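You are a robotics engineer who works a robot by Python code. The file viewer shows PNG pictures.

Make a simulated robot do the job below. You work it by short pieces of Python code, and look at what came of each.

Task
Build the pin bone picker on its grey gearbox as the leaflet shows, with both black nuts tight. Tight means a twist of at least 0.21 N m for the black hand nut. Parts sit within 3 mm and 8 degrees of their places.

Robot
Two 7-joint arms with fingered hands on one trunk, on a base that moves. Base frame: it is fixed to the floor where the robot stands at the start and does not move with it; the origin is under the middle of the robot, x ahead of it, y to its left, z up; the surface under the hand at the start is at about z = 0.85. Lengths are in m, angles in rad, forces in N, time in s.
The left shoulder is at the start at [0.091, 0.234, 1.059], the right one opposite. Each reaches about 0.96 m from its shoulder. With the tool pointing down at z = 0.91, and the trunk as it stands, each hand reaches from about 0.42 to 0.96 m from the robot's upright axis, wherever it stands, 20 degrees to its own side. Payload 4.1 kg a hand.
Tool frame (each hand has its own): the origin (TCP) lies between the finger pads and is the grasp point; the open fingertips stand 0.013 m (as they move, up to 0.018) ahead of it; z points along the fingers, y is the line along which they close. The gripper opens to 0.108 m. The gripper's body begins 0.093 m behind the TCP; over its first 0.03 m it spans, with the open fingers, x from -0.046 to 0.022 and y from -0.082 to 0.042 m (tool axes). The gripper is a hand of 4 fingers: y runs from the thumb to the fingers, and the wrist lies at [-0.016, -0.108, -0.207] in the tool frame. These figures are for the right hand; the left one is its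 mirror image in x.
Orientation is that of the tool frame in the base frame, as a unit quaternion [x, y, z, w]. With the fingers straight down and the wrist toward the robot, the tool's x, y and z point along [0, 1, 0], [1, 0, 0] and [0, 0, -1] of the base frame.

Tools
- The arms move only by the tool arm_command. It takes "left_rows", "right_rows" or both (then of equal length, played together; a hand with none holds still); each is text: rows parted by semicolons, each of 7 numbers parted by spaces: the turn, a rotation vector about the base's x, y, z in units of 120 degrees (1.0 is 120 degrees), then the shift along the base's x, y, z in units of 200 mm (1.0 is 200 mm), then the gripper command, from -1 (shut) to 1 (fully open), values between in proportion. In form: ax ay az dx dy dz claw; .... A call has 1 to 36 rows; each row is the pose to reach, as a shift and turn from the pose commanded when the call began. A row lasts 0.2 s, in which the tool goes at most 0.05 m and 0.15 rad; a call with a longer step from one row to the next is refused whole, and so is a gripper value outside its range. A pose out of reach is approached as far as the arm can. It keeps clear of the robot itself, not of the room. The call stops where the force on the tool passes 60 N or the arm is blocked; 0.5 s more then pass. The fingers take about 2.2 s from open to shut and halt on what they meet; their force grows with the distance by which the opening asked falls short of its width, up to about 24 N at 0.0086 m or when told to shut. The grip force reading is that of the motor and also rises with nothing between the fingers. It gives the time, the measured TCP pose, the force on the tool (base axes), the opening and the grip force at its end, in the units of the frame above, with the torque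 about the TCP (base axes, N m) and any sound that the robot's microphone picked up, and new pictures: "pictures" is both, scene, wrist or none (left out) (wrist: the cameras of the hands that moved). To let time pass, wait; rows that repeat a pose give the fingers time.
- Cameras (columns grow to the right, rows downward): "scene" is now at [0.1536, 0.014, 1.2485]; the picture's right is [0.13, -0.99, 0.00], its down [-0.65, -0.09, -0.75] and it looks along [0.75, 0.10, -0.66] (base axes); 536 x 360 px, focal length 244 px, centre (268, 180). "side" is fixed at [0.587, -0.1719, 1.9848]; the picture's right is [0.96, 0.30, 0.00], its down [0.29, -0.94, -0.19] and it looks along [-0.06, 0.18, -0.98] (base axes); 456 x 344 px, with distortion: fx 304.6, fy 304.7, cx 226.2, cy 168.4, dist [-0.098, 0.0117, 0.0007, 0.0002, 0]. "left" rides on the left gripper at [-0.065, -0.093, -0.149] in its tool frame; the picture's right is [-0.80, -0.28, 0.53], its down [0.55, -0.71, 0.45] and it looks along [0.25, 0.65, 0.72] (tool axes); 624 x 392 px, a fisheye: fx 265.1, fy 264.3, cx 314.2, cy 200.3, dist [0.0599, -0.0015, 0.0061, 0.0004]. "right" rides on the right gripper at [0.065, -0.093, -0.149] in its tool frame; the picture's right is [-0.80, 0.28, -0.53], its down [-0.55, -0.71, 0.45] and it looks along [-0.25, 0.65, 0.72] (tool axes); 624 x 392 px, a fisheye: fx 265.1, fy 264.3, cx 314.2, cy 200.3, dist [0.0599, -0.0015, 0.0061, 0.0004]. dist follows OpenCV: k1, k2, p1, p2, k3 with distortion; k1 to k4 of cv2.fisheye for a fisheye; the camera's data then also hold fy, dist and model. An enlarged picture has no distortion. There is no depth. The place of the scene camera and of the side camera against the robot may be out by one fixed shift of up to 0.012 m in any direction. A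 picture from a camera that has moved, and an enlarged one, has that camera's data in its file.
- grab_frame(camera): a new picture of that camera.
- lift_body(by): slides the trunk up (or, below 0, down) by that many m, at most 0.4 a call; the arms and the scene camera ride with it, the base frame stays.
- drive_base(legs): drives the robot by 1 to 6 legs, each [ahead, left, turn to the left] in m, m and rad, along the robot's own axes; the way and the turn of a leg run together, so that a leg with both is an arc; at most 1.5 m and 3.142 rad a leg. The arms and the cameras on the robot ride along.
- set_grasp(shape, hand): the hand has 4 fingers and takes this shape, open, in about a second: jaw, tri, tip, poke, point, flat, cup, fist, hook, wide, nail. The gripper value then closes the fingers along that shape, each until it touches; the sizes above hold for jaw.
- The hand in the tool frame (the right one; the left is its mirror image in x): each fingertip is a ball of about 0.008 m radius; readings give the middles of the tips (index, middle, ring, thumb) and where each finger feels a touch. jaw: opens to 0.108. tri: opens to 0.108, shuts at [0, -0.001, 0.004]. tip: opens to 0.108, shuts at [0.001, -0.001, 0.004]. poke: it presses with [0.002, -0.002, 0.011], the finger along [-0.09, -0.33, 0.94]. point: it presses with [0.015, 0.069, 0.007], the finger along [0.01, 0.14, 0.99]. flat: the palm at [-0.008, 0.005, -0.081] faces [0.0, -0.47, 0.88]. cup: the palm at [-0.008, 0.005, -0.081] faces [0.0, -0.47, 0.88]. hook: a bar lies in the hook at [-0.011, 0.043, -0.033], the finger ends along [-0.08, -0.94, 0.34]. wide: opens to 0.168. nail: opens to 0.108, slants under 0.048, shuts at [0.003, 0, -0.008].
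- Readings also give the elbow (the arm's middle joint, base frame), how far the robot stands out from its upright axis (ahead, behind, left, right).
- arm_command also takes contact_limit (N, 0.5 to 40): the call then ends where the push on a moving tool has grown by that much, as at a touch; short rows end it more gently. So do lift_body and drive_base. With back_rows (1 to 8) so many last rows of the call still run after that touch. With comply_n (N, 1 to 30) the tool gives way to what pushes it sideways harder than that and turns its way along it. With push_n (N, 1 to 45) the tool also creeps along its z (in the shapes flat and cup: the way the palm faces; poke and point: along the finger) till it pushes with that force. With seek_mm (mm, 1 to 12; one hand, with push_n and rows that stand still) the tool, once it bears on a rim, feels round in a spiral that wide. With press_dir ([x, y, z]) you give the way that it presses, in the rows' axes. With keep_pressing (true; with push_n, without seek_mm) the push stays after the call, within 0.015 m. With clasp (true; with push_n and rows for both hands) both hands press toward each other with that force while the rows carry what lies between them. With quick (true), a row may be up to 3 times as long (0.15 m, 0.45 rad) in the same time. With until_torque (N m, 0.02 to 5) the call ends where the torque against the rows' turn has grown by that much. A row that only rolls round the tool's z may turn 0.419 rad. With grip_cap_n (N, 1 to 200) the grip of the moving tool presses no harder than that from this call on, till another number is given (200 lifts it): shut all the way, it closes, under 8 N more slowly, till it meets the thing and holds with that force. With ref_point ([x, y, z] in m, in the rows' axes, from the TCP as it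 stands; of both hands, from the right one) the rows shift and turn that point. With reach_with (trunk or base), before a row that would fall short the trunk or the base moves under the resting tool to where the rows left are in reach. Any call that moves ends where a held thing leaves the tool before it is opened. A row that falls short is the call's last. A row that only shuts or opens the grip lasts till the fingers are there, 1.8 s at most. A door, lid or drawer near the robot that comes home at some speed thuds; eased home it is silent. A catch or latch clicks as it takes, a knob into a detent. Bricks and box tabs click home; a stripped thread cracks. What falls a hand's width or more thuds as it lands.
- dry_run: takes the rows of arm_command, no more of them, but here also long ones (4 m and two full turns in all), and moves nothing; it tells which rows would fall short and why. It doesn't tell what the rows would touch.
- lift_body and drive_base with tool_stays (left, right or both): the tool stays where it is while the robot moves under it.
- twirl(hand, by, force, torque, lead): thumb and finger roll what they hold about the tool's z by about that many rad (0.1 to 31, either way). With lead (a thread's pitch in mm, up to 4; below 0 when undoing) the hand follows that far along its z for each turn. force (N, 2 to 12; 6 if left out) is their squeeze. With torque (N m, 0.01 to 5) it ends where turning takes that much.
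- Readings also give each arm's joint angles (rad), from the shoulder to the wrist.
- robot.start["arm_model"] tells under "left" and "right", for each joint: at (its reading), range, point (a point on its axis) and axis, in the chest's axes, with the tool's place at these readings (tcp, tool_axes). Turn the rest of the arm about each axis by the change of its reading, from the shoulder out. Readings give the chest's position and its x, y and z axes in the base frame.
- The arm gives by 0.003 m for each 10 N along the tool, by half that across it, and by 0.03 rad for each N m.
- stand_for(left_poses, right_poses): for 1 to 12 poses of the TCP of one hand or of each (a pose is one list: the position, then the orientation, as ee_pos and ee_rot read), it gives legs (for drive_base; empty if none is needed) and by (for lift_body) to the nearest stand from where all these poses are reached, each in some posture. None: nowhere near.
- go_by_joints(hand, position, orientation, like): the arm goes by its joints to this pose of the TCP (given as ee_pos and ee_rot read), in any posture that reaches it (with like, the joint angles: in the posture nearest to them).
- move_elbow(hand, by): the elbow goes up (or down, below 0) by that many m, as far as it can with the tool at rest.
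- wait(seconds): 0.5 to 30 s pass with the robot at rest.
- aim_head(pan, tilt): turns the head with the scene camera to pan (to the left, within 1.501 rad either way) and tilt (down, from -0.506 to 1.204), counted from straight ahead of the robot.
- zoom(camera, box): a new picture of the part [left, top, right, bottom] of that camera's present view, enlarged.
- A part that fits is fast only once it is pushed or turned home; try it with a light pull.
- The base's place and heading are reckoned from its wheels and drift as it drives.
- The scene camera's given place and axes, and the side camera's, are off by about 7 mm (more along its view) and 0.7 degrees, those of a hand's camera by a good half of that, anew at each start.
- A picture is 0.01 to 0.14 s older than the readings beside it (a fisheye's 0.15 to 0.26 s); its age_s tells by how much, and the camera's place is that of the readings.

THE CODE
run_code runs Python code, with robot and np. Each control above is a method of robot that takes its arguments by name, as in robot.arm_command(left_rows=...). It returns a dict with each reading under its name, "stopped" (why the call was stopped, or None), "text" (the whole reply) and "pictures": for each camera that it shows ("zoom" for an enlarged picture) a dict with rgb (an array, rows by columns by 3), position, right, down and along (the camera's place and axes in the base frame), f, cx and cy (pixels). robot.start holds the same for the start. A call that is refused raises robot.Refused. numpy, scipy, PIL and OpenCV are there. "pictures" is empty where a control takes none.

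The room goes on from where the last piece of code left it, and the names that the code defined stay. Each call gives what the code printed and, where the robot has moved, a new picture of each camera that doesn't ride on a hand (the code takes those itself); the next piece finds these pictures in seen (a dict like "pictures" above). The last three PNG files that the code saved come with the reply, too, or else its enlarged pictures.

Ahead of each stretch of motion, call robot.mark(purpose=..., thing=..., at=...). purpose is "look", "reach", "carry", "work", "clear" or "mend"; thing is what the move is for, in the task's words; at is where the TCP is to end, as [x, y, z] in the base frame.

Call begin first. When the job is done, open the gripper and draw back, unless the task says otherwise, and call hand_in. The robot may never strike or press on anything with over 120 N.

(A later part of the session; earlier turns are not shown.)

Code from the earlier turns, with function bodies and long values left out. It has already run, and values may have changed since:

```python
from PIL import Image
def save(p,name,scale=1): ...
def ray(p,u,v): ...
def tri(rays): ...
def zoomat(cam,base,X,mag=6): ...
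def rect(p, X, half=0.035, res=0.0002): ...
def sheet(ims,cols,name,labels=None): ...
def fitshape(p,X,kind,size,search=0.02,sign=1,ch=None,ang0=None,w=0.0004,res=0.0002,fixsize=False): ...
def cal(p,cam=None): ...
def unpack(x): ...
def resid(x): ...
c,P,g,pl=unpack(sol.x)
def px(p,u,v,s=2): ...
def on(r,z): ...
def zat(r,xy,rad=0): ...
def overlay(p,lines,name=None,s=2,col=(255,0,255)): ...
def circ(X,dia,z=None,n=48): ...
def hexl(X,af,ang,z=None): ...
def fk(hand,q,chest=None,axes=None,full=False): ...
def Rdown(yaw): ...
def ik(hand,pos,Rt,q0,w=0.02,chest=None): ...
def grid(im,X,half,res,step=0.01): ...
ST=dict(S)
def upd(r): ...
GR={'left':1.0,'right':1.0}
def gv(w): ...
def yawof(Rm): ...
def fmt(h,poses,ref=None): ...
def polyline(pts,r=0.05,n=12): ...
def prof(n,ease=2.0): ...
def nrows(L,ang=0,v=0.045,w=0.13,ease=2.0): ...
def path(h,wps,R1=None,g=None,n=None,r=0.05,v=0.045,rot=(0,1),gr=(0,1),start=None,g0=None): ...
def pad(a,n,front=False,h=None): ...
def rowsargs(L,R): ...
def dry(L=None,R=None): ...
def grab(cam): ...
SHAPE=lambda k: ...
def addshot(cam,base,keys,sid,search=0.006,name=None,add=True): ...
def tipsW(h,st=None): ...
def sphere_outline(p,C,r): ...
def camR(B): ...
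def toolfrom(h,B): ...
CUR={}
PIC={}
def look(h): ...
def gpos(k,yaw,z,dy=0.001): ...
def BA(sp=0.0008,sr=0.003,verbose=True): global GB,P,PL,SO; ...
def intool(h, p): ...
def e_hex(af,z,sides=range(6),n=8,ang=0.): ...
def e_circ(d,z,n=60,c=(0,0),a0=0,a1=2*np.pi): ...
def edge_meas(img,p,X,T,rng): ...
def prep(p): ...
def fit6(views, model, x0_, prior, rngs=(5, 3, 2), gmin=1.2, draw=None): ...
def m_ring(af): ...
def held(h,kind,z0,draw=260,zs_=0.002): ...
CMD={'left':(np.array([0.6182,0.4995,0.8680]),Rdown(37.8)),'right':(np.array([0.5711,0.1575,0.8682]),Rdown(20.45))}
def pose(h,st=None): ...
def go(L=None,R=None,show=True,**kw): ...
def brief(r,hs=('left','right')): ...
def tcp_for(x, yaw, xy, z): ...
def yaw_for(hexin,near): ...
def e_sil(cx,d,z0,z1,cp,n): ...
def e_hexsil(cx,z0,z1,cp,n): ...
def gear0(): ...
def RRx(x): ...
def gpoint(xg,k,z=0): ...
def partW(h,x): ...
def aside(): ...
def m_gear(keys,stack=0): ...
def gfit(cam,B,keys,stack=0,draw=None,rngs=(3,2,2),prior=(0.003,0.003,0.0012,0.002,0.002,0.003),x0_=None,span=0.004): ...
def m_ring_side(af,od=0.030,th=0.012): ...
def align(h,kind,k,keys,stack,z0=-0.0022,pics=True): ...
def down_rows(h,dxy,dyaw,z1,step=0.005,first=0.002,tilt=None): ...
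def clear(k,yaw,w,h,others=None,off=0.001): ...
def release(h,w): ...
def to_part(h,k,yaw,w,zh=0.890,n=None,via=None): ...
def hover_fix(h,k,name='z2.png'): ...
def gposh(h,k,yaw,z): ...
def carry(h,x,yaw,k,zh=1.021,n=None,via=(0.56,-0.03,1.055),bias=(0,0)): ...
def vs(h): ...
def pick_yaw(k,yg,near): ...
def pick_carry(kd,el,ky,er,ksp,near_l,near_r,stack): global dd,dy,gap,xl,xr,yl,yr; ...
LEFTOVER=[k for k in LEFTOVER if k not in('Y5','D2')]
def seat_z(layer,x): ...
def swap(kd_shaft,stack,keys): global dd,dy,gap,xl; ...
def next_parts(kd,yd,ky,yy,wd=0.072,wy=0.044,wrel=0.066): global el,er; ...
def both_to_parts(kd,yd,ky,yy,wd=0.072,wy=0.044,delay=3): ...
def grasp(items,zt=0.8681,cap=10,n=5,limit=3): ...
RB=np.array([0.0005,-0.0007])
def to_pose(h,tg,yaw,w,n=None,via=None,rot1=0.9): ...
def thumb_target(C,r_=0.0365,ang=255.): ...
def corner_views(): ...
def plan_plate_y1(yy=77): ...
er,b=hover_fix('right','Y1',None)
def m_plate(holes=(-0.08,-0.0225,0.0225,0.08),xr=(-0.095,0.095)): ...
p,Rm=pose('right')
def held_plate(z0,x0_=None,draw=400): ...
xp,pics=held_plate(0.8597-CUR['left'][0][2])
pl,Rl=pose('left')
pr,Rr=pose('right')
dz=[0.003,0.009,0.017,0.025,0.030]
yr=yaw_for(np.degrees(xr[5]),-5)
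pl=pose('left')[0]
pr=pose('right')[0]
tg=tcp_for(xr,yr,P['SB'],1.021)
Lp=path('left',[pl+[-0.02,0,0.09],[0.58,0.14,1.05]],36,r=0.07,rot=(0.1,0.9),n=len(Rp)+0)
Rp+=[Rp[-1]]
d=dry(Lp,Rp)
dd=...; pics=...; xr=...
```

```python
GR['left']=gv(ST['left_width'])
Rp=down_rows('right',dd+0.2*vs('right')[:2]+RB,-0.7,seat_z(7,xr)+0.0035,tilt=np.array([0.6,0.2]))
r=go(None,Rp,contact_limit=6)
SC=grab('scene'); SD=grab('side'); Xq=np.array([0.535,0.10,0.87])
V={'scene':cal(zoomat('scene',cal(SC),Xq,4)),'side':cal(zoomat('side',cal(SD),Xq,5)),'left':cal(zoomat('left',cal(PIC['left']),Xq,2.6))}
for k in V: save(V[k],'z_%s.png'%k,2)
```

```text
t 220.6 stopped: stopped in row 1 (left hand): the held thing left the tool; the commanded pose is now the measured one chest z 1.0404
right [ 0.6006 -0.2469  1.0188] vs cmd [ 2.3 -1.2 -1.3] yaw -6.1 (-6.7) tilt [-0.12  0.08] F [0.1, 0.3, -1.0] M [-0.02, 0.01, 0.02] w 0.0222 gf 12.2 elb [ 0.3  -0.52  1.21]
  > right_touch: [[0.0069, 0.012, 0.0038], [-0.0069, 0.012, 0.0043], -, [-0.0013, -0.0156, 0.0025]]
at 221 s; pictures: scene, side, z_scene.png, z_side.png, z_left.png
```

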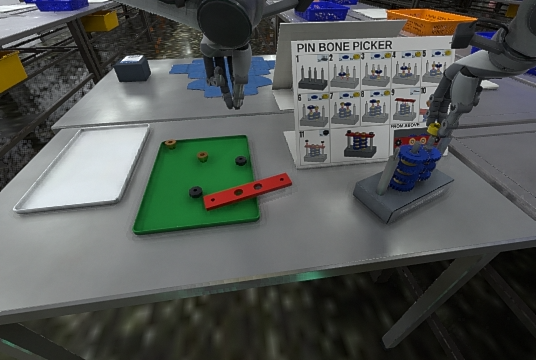

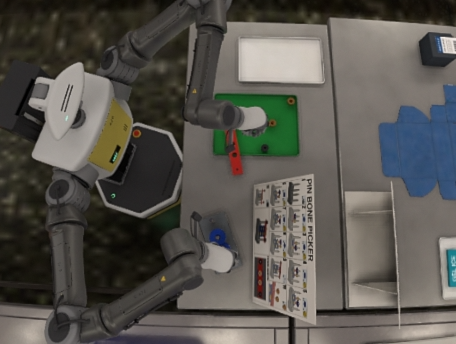

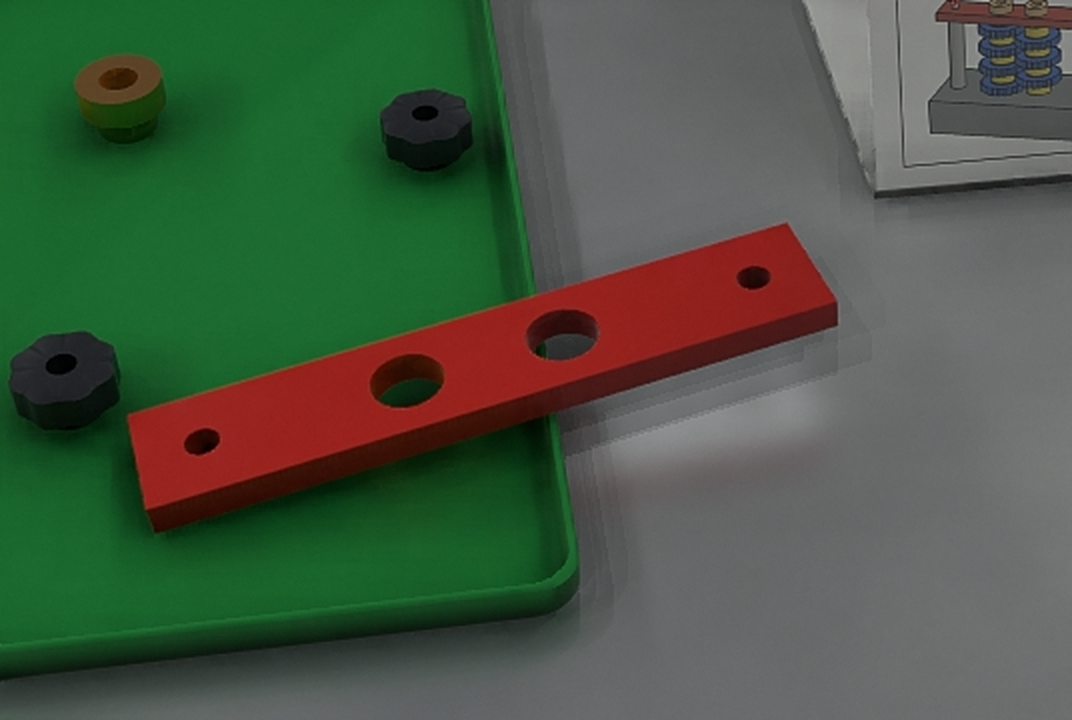

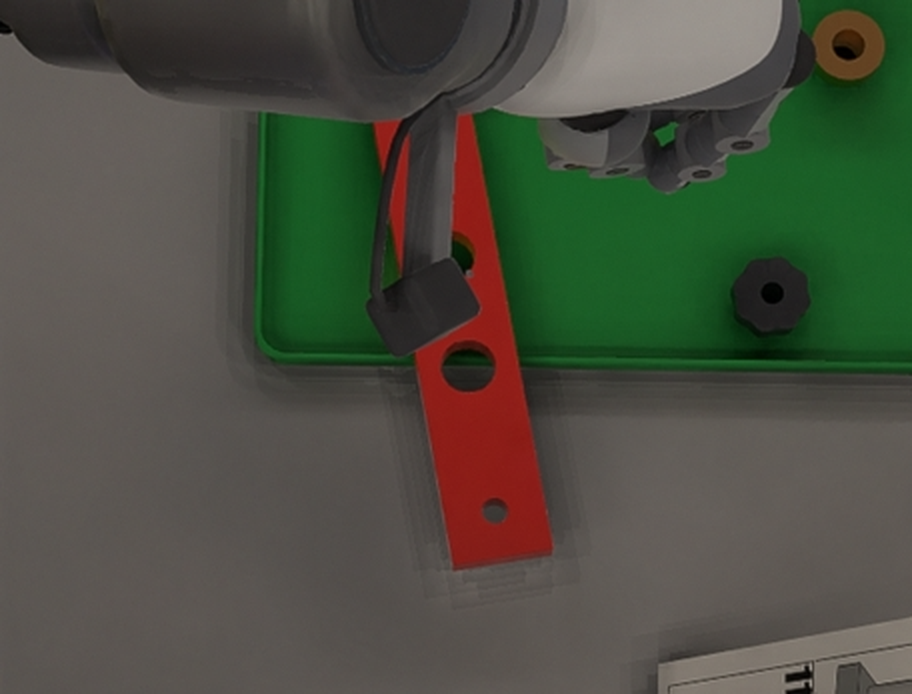

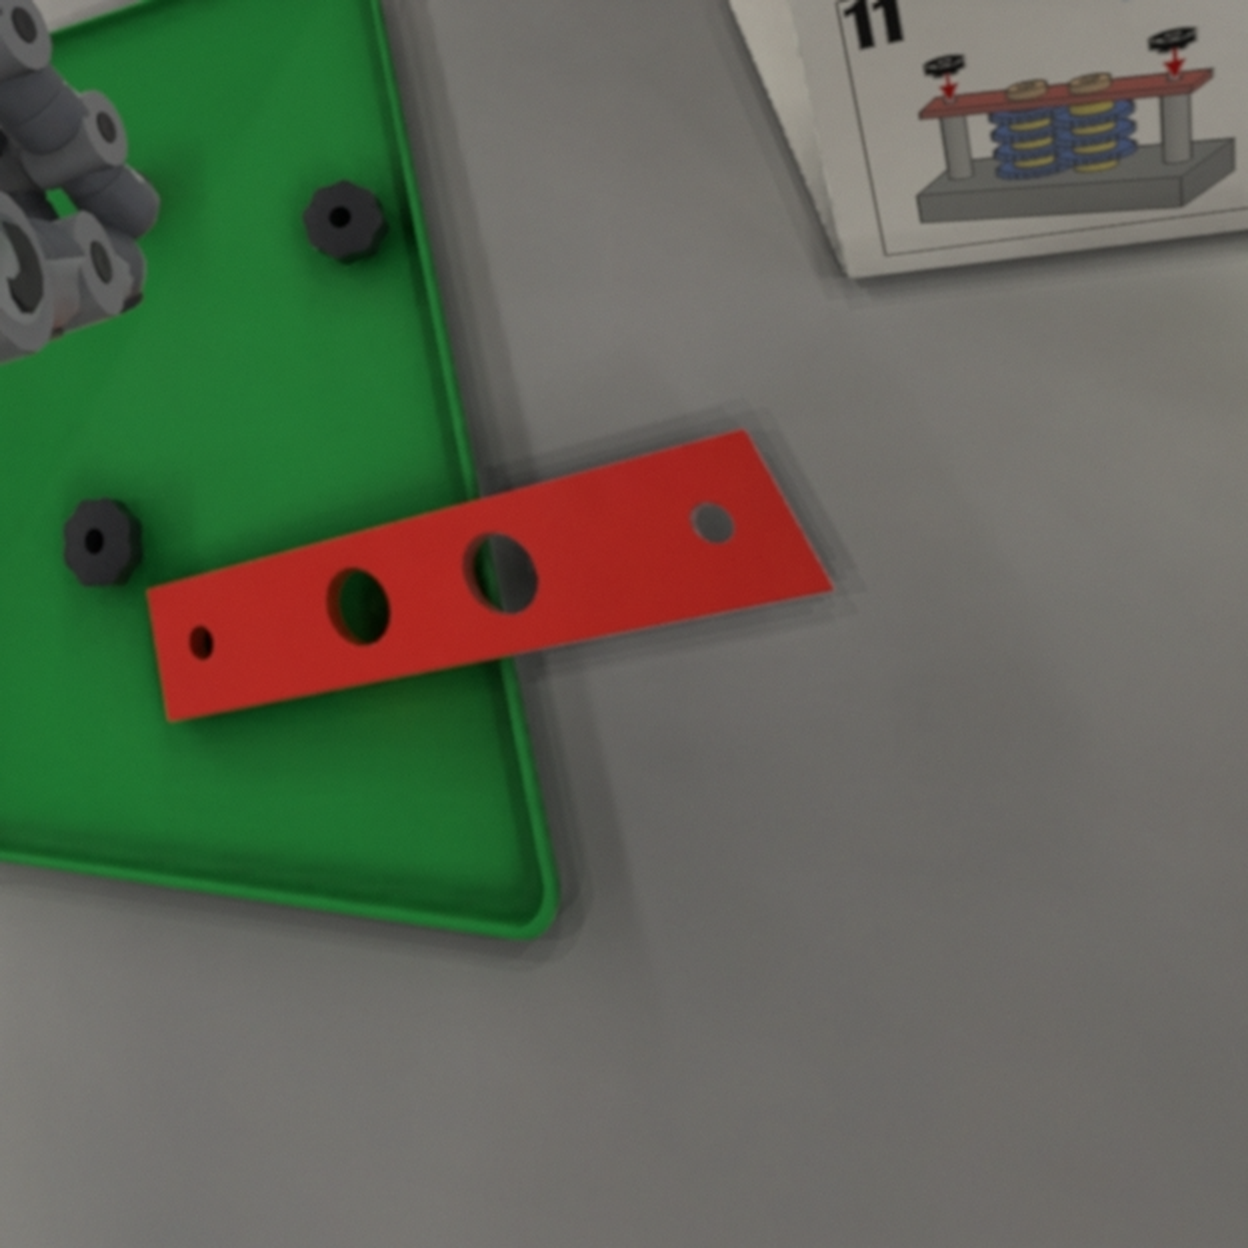

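```python
CMD['right']=(CUR['right'][0].copy(),Rdown(yawof(CUR['right'][1]))); CMD['left']=(CUR['left'][0].copy(),Rdown(yawof(CUR['left'][1])))
def r2(p,u,v): return ray(p,(u+0.5)/2-0.5,(v+0.5)/2-0.5)
H={}
for k,a,b,c in[('h1',(201,441),None,(201,642)),('h2',(407,380),None,(358,607)),('h3',(562,335),(468,366),(500,573)),('h4',(753,277),(495,510),(712,523))]:
    rs=[r2(V['scene'],*a),r2(V['left'],*c)]+([r2(V['side'],*b)] if b else []); X,e=tri(rs); H[k]=X; print(k,X,np.round(np.array(e)*1000,2))
c0=(H['h1']+H['h4'])/2; u=(H['h4']-H['h1']); print(c0,np.linalg.norm(u),np.degrees(np.arctan2(u[1],u[0])),np.degrees(np.arcsin(u[2]/np.linalg.norm(u))))
for k in V: V[k]['model_fn']=m_plate()
u/=np.linalg.norm(u); ax=np.cross([u[0],u[1],0],[0,0,1]); ax/=np.linalg.norm(ax); t=ax*np.arcsin(u[2])
for vs_ in(['scene','side','left'],['left'],['scene','side']):
    xq,ni,nd,pics=fit6([V[k] for k in vs_],lambda p,Rm,pos:p['model_fn'](p,Rm,pos),[*c0,t[0],t[1],np.arctan2(u[1],u[0])],[0.003,0.003,0.003,0.05,0.05,0.05],rngs=(5,3,2),draw=None)
    print(vs_,xq[:3],np.degrees(xq[3:]),ni,nd,RRx(xq)[:,2])
    if len(vs_)==3: XQ=xq
for k in('N1','N2','B1','B2'):
    for cam,B in(('scene',SC),('side',SD)):
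        f=fitshape(cal(zoomat(cam,cal(B),P[k],6)),P[k],*SHAPE(k),search=0.006); print(k,cam,((f['C']-P[k])*1000).round(1),round(f['score'],2))
Xg=np.array([0.52,0.12,0.864]); Image.fromarray(rect(V['left'],Xg,0.08,0.0002)).save('z1.png')
```

```text
h1 [0.4953 0.1849 0.8663] [0.06 0.06]
h2 [0.5207 0.1334 0.8716] [0.08 0.08]
h3 [0.5414 0.0936 0.8747] [0.09 0.4  0.36]
h4 [0.5672 0.0426 0.8801] [0.17 0.54 0.45]
[0.5312 0.1138 0.8732] 0.1600494448716686 -63.193314883997694 4.942316885138628
['scene', 'side', 'left'] [0.5313 0.1137 0.873 ] [ -4.464   -2.2722 -63.2699] 498 633 [-0.0396  0.0778  0.9962]
['left'] [0.5311 0.1133 0.8762] [ -3.8548  -5.7581 -63.3245] 163 216 [-0.1003  0.0671  0.9927]
['scene', 'side'] [0.5318 0.1139 0.8725] [ -4.572   -2.4187 -63.4004] 375 420 [-0.0422  0.0797  0.9959]
N1 scene [0.1 0.  0. ] 2.71
N1 side [5.8 5.1 0. ] 0.42
N2 scene [ 0.  -0.1  0. ] 2.62
N2 side [-0.1 -0.2  0. ] 2.26
B1 scene [-0.1 -0.   0. ] 1.99
B1 side [-0.1 -0.2  0. ] 2.07
B2 scene [-0.  -0.1  0. ] 2.38
B2 side [0.1 0.1 0. ] 2.1
at 221 s; pictures: z1.png
```

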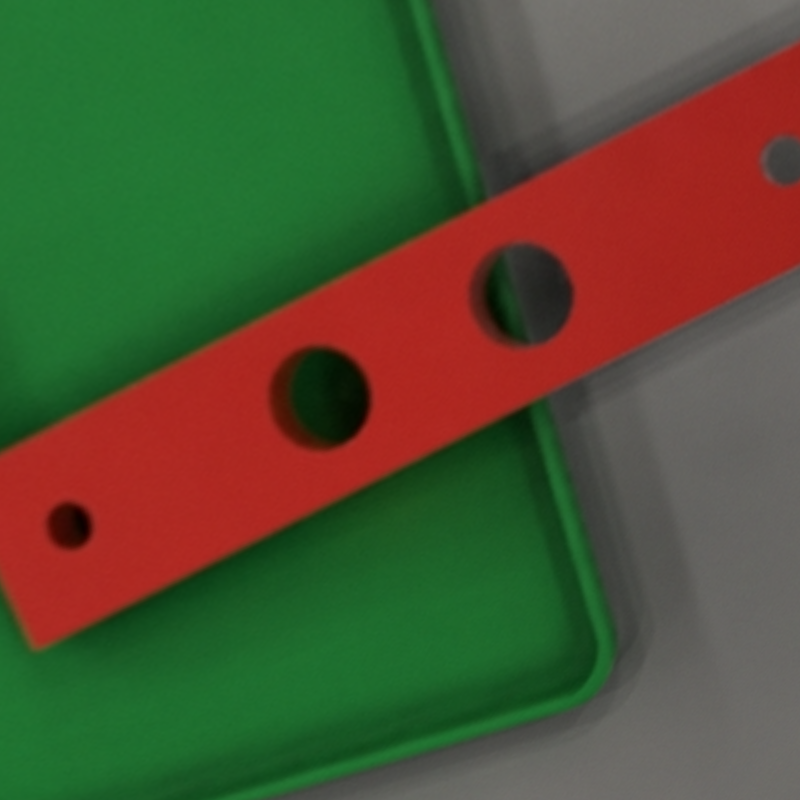

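```python
dd,dy,gap,dis,xr=align('right','Y','SB',['T1','SA'],6,z0=xr[2])
Rp=down_rows('right',dd+RB,-0.7,seat_z(7,xr)+0.0035,tilt=np.array([0.6,0.2]))
Lp=[(*pose('left'),gv(0.052))]*len(Rp)
robot.mark(purpose='carry',thing='yellow spacer',at=[float(P['SB'][0]),float(P['SB'][1]),0.985])
r=go(Lp,Rp,contact_limit=6)
SC=grab('scene'); save(zoomat('scene',cal(SC),[0.595,-0.235,0.98],6),'z2.png',2)
```

```text
right held: fwd,left,up mm [ 0.73 -0.22 -3.1 ] tilt [ 0.  -0.4] hex 43.8 inl 60 108 | flat fit [ 1.17 -0.74 -3.11] 46.2 16.53
right gear d mm [-0.5  -0.38  0.08] deg [ 0.01 -0.    0.09] inl 107 142
hand: shift needed mm [-1.18  0.88] gap mm 6.4 turn deg -1.1 part tilt [-0.3 -0.1]
scene gear d mm [-0.83  0.01  0.54] deg [0.08 0.18 0.15] inl 197 265
scene: shift needed mm [-4.22  2.44] dz -0.14 turn -1.1 tilt [ 1.3 -0.2] inl 87 131
  across scene view: hand 0.18 scene 0.02 ; along: hand -1.46 scene -4.88
  use [-1.82  1.13]
t 222.7 stopped: None chest z 1.0405
left [0.5817 0.1388 1.0507] vs cmd [ 0.1 -0.  -0. ] yaw 35.9 (35.8) tilt [-0.22  0.15] F [-0.1, 0.8, 0.5] M [0.02, 0.0, 0.0] w 0.0498 gf 0.1 elb [0.35 0.41 1.29]
right [ 0.599  -0.2479  0.9862] vs cmd [-0.2 -1.4  0.9] yaw -6.9 (-6.8) tilt [0.56 0.3 ] F [0.3, 0.2, 0.0] M [0.0, 0.0, 0.02] w 0.0223 gf 11.9 elb [ 0.3  -0.53  1.2 ]
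  > right_touch: [[0.0069, 0.0113, 0.0035], [-0.0068, 0.0126, 0.0045], -, [-0.0001, -0.0157, 0.0033]]
at 223 s; pictures: scene, side, z1.png, z2.png
```

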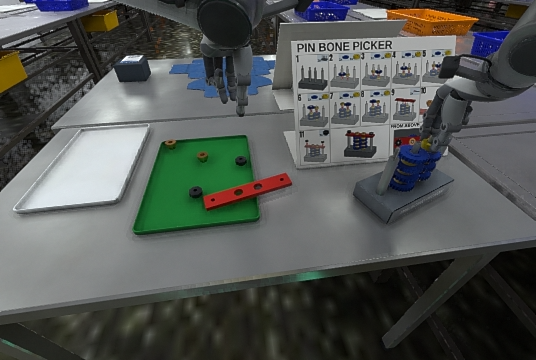

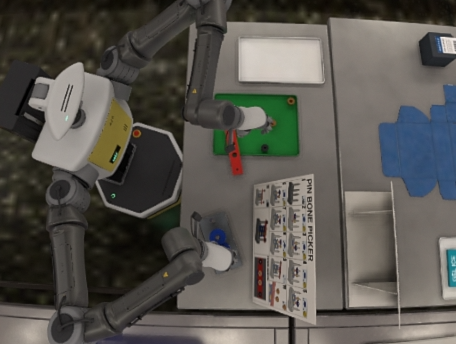

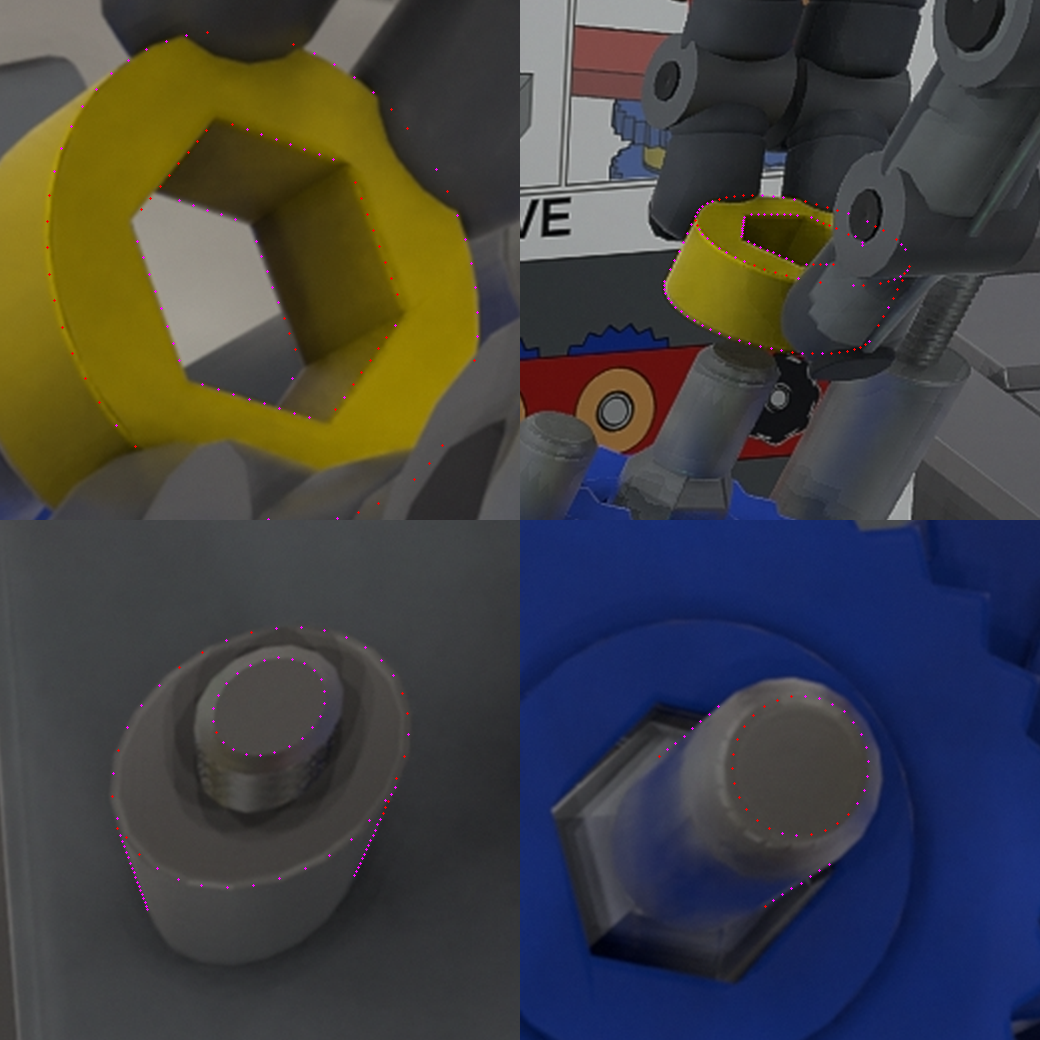

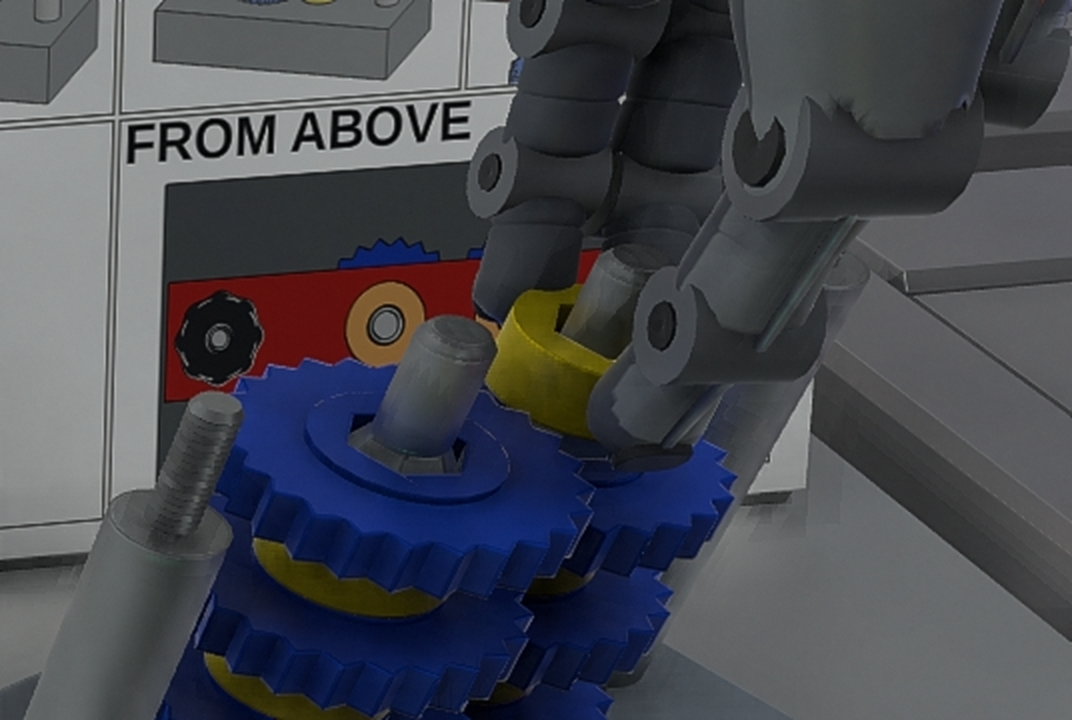

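```python
robot.mark(purpose='clear',thing='yellow spacer',at=[0.60,-0.48,1.06])
release('right',0.040)
Rq=RRx(XQ); ux,nz=Rq[:,0],Rq[:,2]
RG=np.stack([-ux,np.cross(-nz,-ux),-nz],1); print(RG,yawof(RG),np.linalg.det(RG))
GP=XQ[:3]-0.003*ux-0.0025*nz+0.0005*RG[:,1]
hov=GP+0.026*nz
Lp=path('left',[hov+[0,0,0.06],hov],RG,gv(0.054),r=0.04,rot=(0,0.8),n=8); Lp+=[Lp[-1]]
Rp=aside()
d=dry(Lp+[(GP,RG,gv(0.054))],Rp)
if 'every row is in reach' in d['text']:
    robot.mark(purpose='mend',thing='red plate',at=[float(v) for v in GP])
    go(Lp,Rp); print(ST['left_fingertips'])
    vv=[]
    for c,mod in[(0.02,m_plate((0.0225,),(-0.005,0.045))),(0.075,m_plate((0.08,),(0.05,0.095)))]:
        q=cal(zoomat('left',cal(PIC['left']),XQ[:3]+c*ux,5)); q['model_fn']=mod; vv.append(q)
    x,ni,nd,pics=fit6(vv,lambda p,Rm,pos:p['model_fn'](p,Rm,pos),XQ,[0.003,0.003,0.002,0.005,0.005,0.01],rngs=(14,8,4,2),draw=400)
    print((x[:3]-XQ[:3])*1000,np.degrees(x[3:]-XQ[3:]),ni,nd); sheet(pics,2,'z1.png')
    SC=grab('scene'); save(zoomat('scene',cal(SC),[0.59,-0.23,0.95],4),'z2.png',2); save(zoomat('scene',cal(SC),GP,5),'z3.png',2)
```

```text
[[-0.4481  0.8931  0.0396]
 [ 0.8897  0.4498 -0.0778]
 [-0.0873  0.0004 -0.9962]] 26.73013586163324 1.0000000000000002
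every row is in reach
left fingertips at the last pose, as now bent (base frame): [[0.563, 0.123, 0.867], [0.555, 0.141, 0.864], [0.508, 0.142, 0.926], [0.498, 0.104, 0.867]]
right fingertips at the last pose, as now bent (base frame): [[0.629, -0.477, 1.056], [0.625, -0.496, 1.055], [0.586, -0.506, 1.12], [0.571, -0.477, 1.057]]
t 226.5 stopped: None chest z 1.041
left [0.5295 0.1193 0.8971] vs cmd [0.  0.9 1. ] yaw 26.8 (26.7) tilt [ 2.24 -4.09] F [0.4, -0.8, 0.6] M [0.03, 0.01, 0.02] w 0.0529 gf 0.0 elb [0.39 0.43 1.21]
right [ 0.5991 -0.4821  1.0579] vs cmd [-0.9 -2.1 -2.1] yaw -11.7 (-12.0) tilt [-0.08  0.29] F [0.5, 1.5, 0.3] M [0.0, -0.03, 0.01] w 0.0408 gf 0.0 elb [ 0.18 -0.58  1.19]
[[-0.0096, 0.0337, 0.0045], [0.0103, 0.0355, 0.0049], [0.0273, -0.0076, -0.0599], [0.0031, -0.0342, 0.0028]]
[-0.1314  0.4925  0.9053] [ 0.5318 -0.3646  0.1451] 93 110
at 227 s; pictures: scene, side, z1.png, z2.png, z3.png
```

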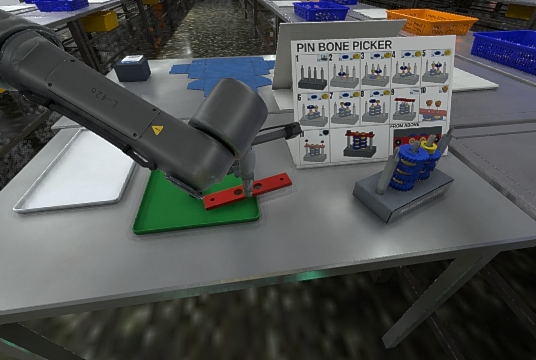

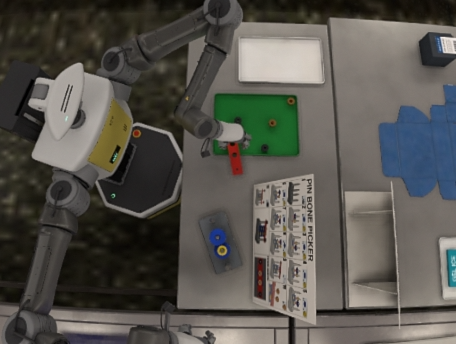

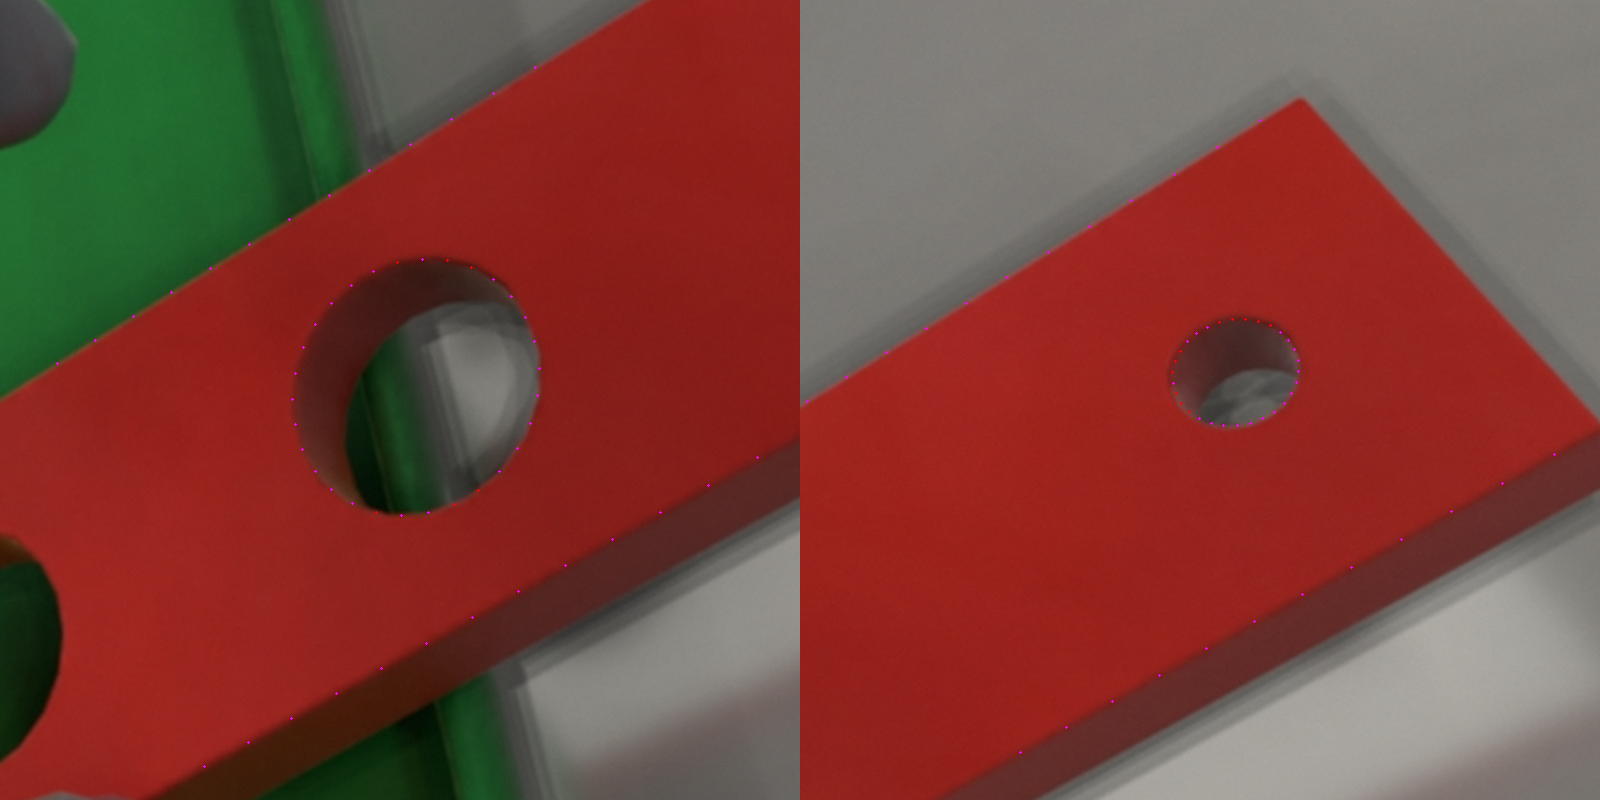

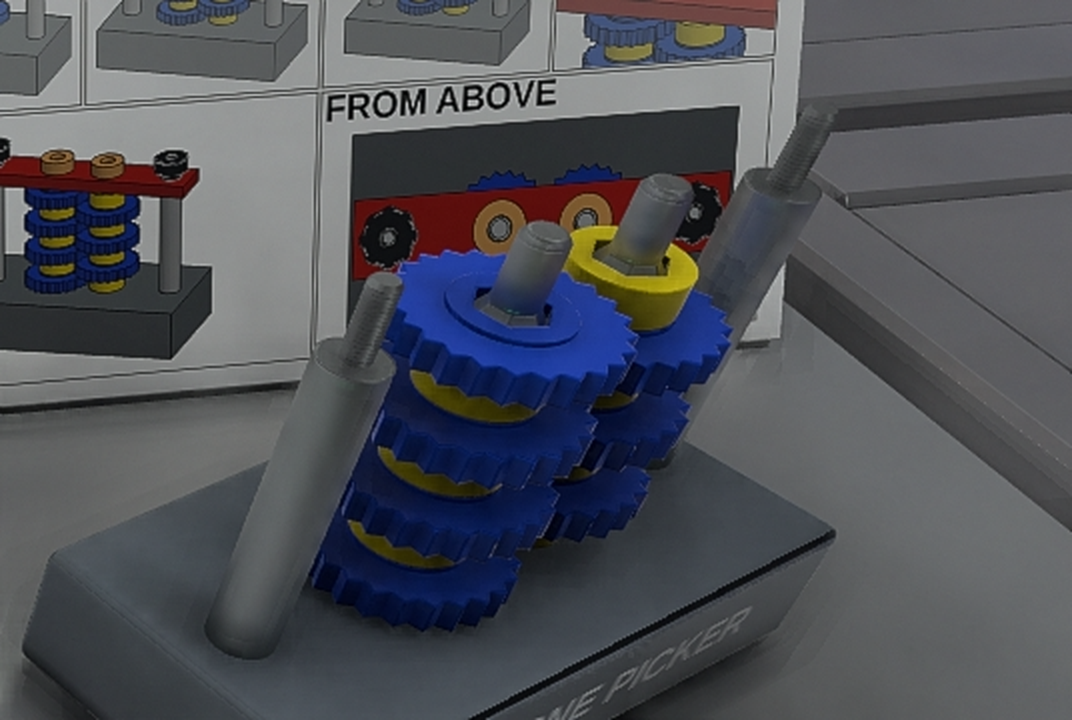

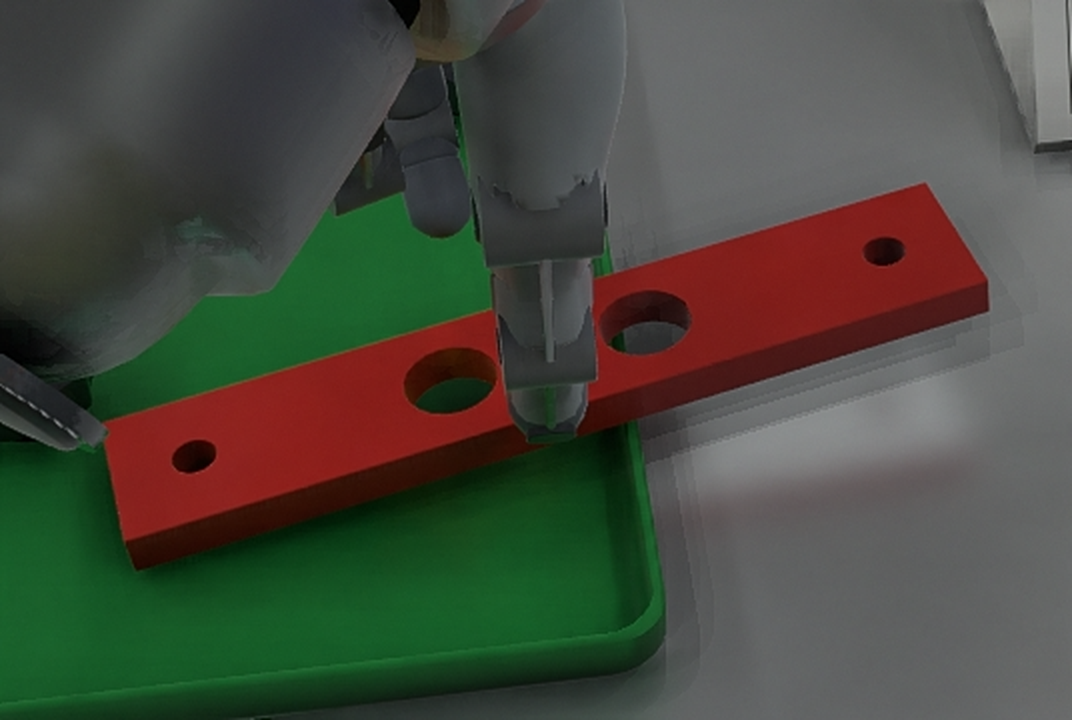

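```python
p,Rm=pose('left')
Lp=[(p+(GP-p)*s,Rm,GR['left']) for s in np.linspace(0,1,7)[1:]]
r=go(Lp,None,contact_limit=3)
if np.linalg.norm(CUR['left'][0]-GP)<0.003:
    r=go([(*pose('left'),-1)],None,grip_cap_n=12); print(ST['left_fingertips'])
    xp,pics=held_plate(0.0025); sheet(pics,2,'z1.png')
    SC=grab('scene'); save(zoomat('scene',cal(SC),GP,6),'z3.png',2)
```

```text
t 228.1 stopped: None chest z 1.0418
left [0.5292 0.1173 0.8706] vs cmd [-1.3  0.8  0.4] yaw 26.9 (26.7) tilt [ 2.2  -4.09] F [0.5, 0.7, -0.1] M [0.0, -0.01, 0.03] w 0.0529 gf 0.0 elb [0.4  0.42 1.19]
t 229.8 stopped: None chest z 1.0418
left [0.529  0.1172 0.8706] vs cmd [-1.5  0.8  0.4] yaw 27.0 (26.7) tilt [ 2.21 -4.09] F [0.16, 0.19, 0.13] M [0.04, 0.02, 0.01] w 0.0335 gf 12.0 elb [0.4  0.42 1.19]
  > left_touch: [[-0.0093, 0.0182, 0.0041], [0.0087, 0.0179, 0.0045], -, [0.0028, -0.0199, 0.0031]]
[[-0.0095, 0.0229, 0.0044], [0.009, 0.0232, 0.0043], [0.0266, -0.0081, -0.0659], [0.0018, -0.0265, 0.003]]
holes [ -1.0526 -26.6038   2.5   ] 21.04 [  0.1762 -83.6404   2.5   ] 9.22 0.05704985686902431
plate in hand mm [-1.22 -3.54  2.91] tilt [-0.08 -0.31] dir -89.72 inl 82 110
at 230 s; pictures: scene, side, z1.png, z3.png
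```

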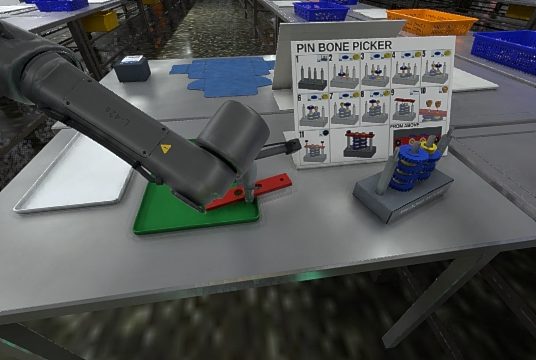

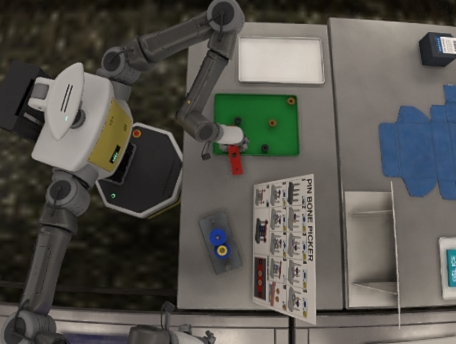

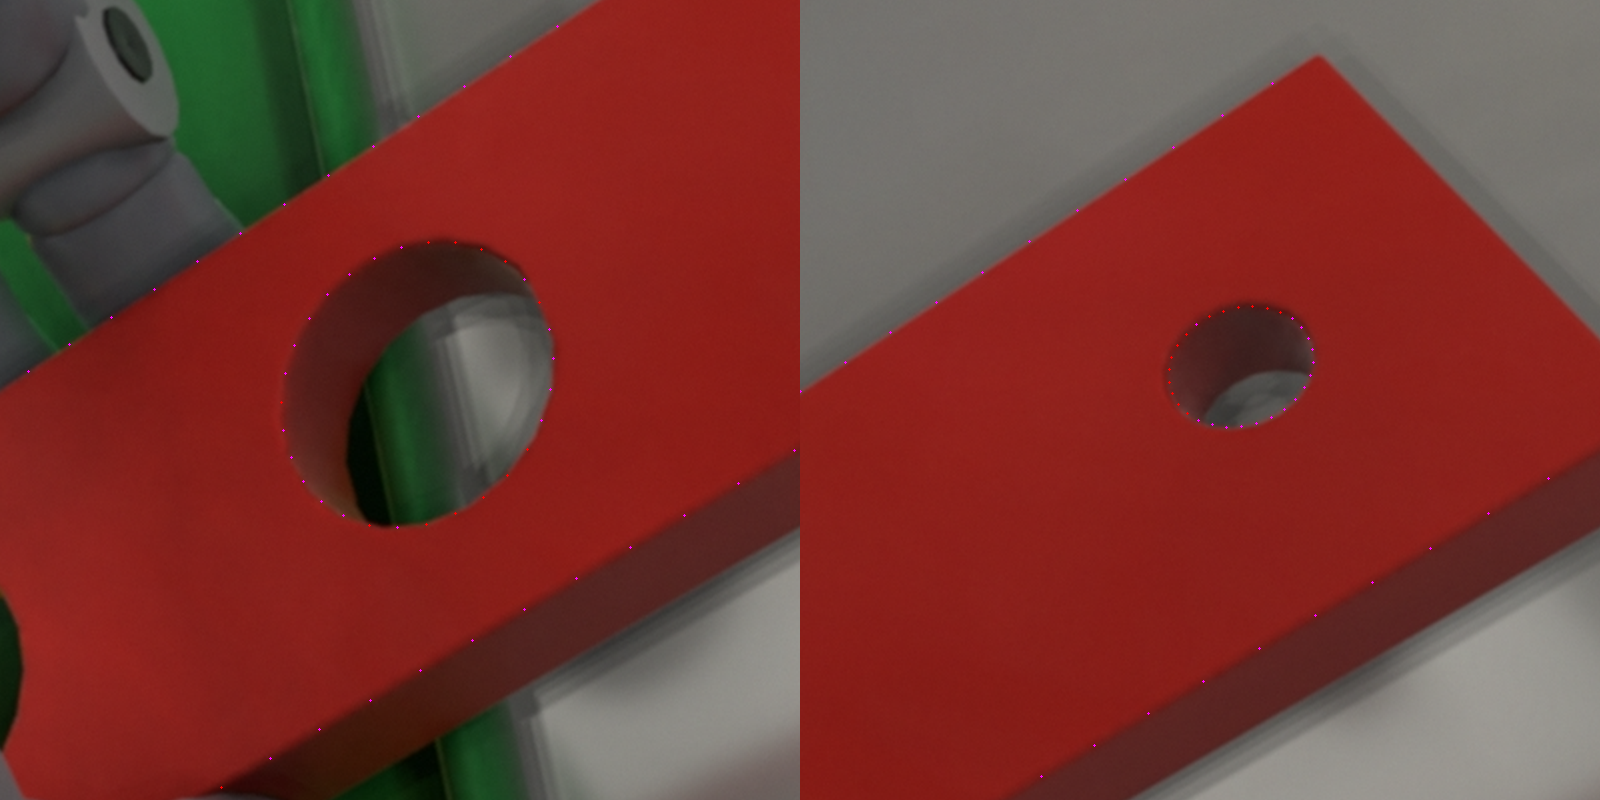

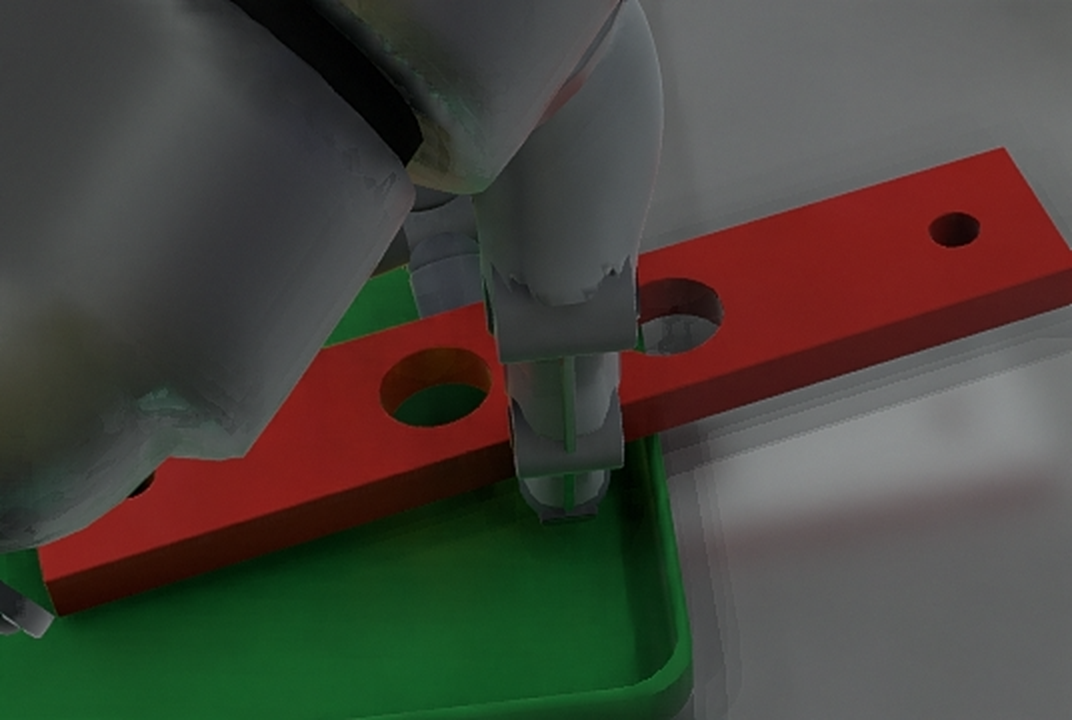

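```python
GC=np.array([GB[0],GB[1]]); yG=np.degrees(GB[2])-np.degrees(xp[5]); print(yG)
tg=tcp_for(xp,yG,GC,1.015); tg[:2]+=[-0.0015,0]
p=pose('left')[0]
Lp=path('left',[np.r_[p[:2]+[0.004,-0.01],1.045],tg+[0,0,0.03],tg],yG,r=[0.07,0.025],rot=(0.06,0.8),v=0.036); Lp+=[Lp[-1]]*2
print(len(Lp)); d=dry(Lp,None)
def plate_align(z0,x0_=None):
    x,pics=held_plate(z0,x0_)
    C,Rp_=partW('left',x); out={}
    SCn=grab('scene'); xs,ps=gfit('scene',SCn,['T1','T2'],7,draw=300)
    return x,C,Rp_,SCn,xs,pics
if 'every row is in reach' in d['text']:
    robot.mark(purpose='carry',thing='red plate',at=[float(tg[0]),float(tg[1]),0.988])
    r=go(Lp,None); print(ST['left_fingertips'])
    xp,pics=held_plate(xp[2]); sheet(pics,2,'z1.png')
    save(zoomat('left',cal(PIC['left']),np.r_[GC,0.99]+[0.02,-0.03,0],2.2),'z2.png',2)
    SC=grab('scene'); save(zoomat('scene',cal(SC),np.r_[GC,0.995],4.5),'z3.png',2)
```

```text
36.24171722824119
19
every row is in reach
left fingertips at the last pose, as now bent (base frame): [[0.607, -0.217, 1.011], [0.596, -0.203, 1.011], [0.561, -0.207, 1.081], [0.561, -0.238, 1.012]]
t 234.1 stopped: None chest z 1.0416
left [ 0.5835 -0.2238  1.0149] vs cmd [-1.2  0.5 -0.1] yaw 36.4 (36.2) tilt [-0.43  0.2 ] F [-0.21, 0.15, -1.95] M [0.0, -0.02, 0.01] w 0.0326 gf 12.2 elb [0.38 0.06 1.24]
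  > left_touch: [[-0.0102, 0.0183, 0.0041], [0.0098, 0.0182, 0.0032], -, [0.0028, -0.0206, 0.0023]]
[[-0.0099, 0.0238, 0.0037], [0.0102, 0.0227, 0.0039], [0.0273, -0.0033, -0.0707], [0.0018, -0.0265, 0.003]]
holes [ -1.243  -26.9551   2.9138] 20.29 [ -2.397  -83.5419   2.9138] 9.54 0.05659862850375977
plate in hand mm [-1.13 -3.79  2.42] tilt [1.05 0.01] dir -90.09 inl 86 110
at 234 s; pictures: scene, side, z1.png, z2.png, z3.png
```

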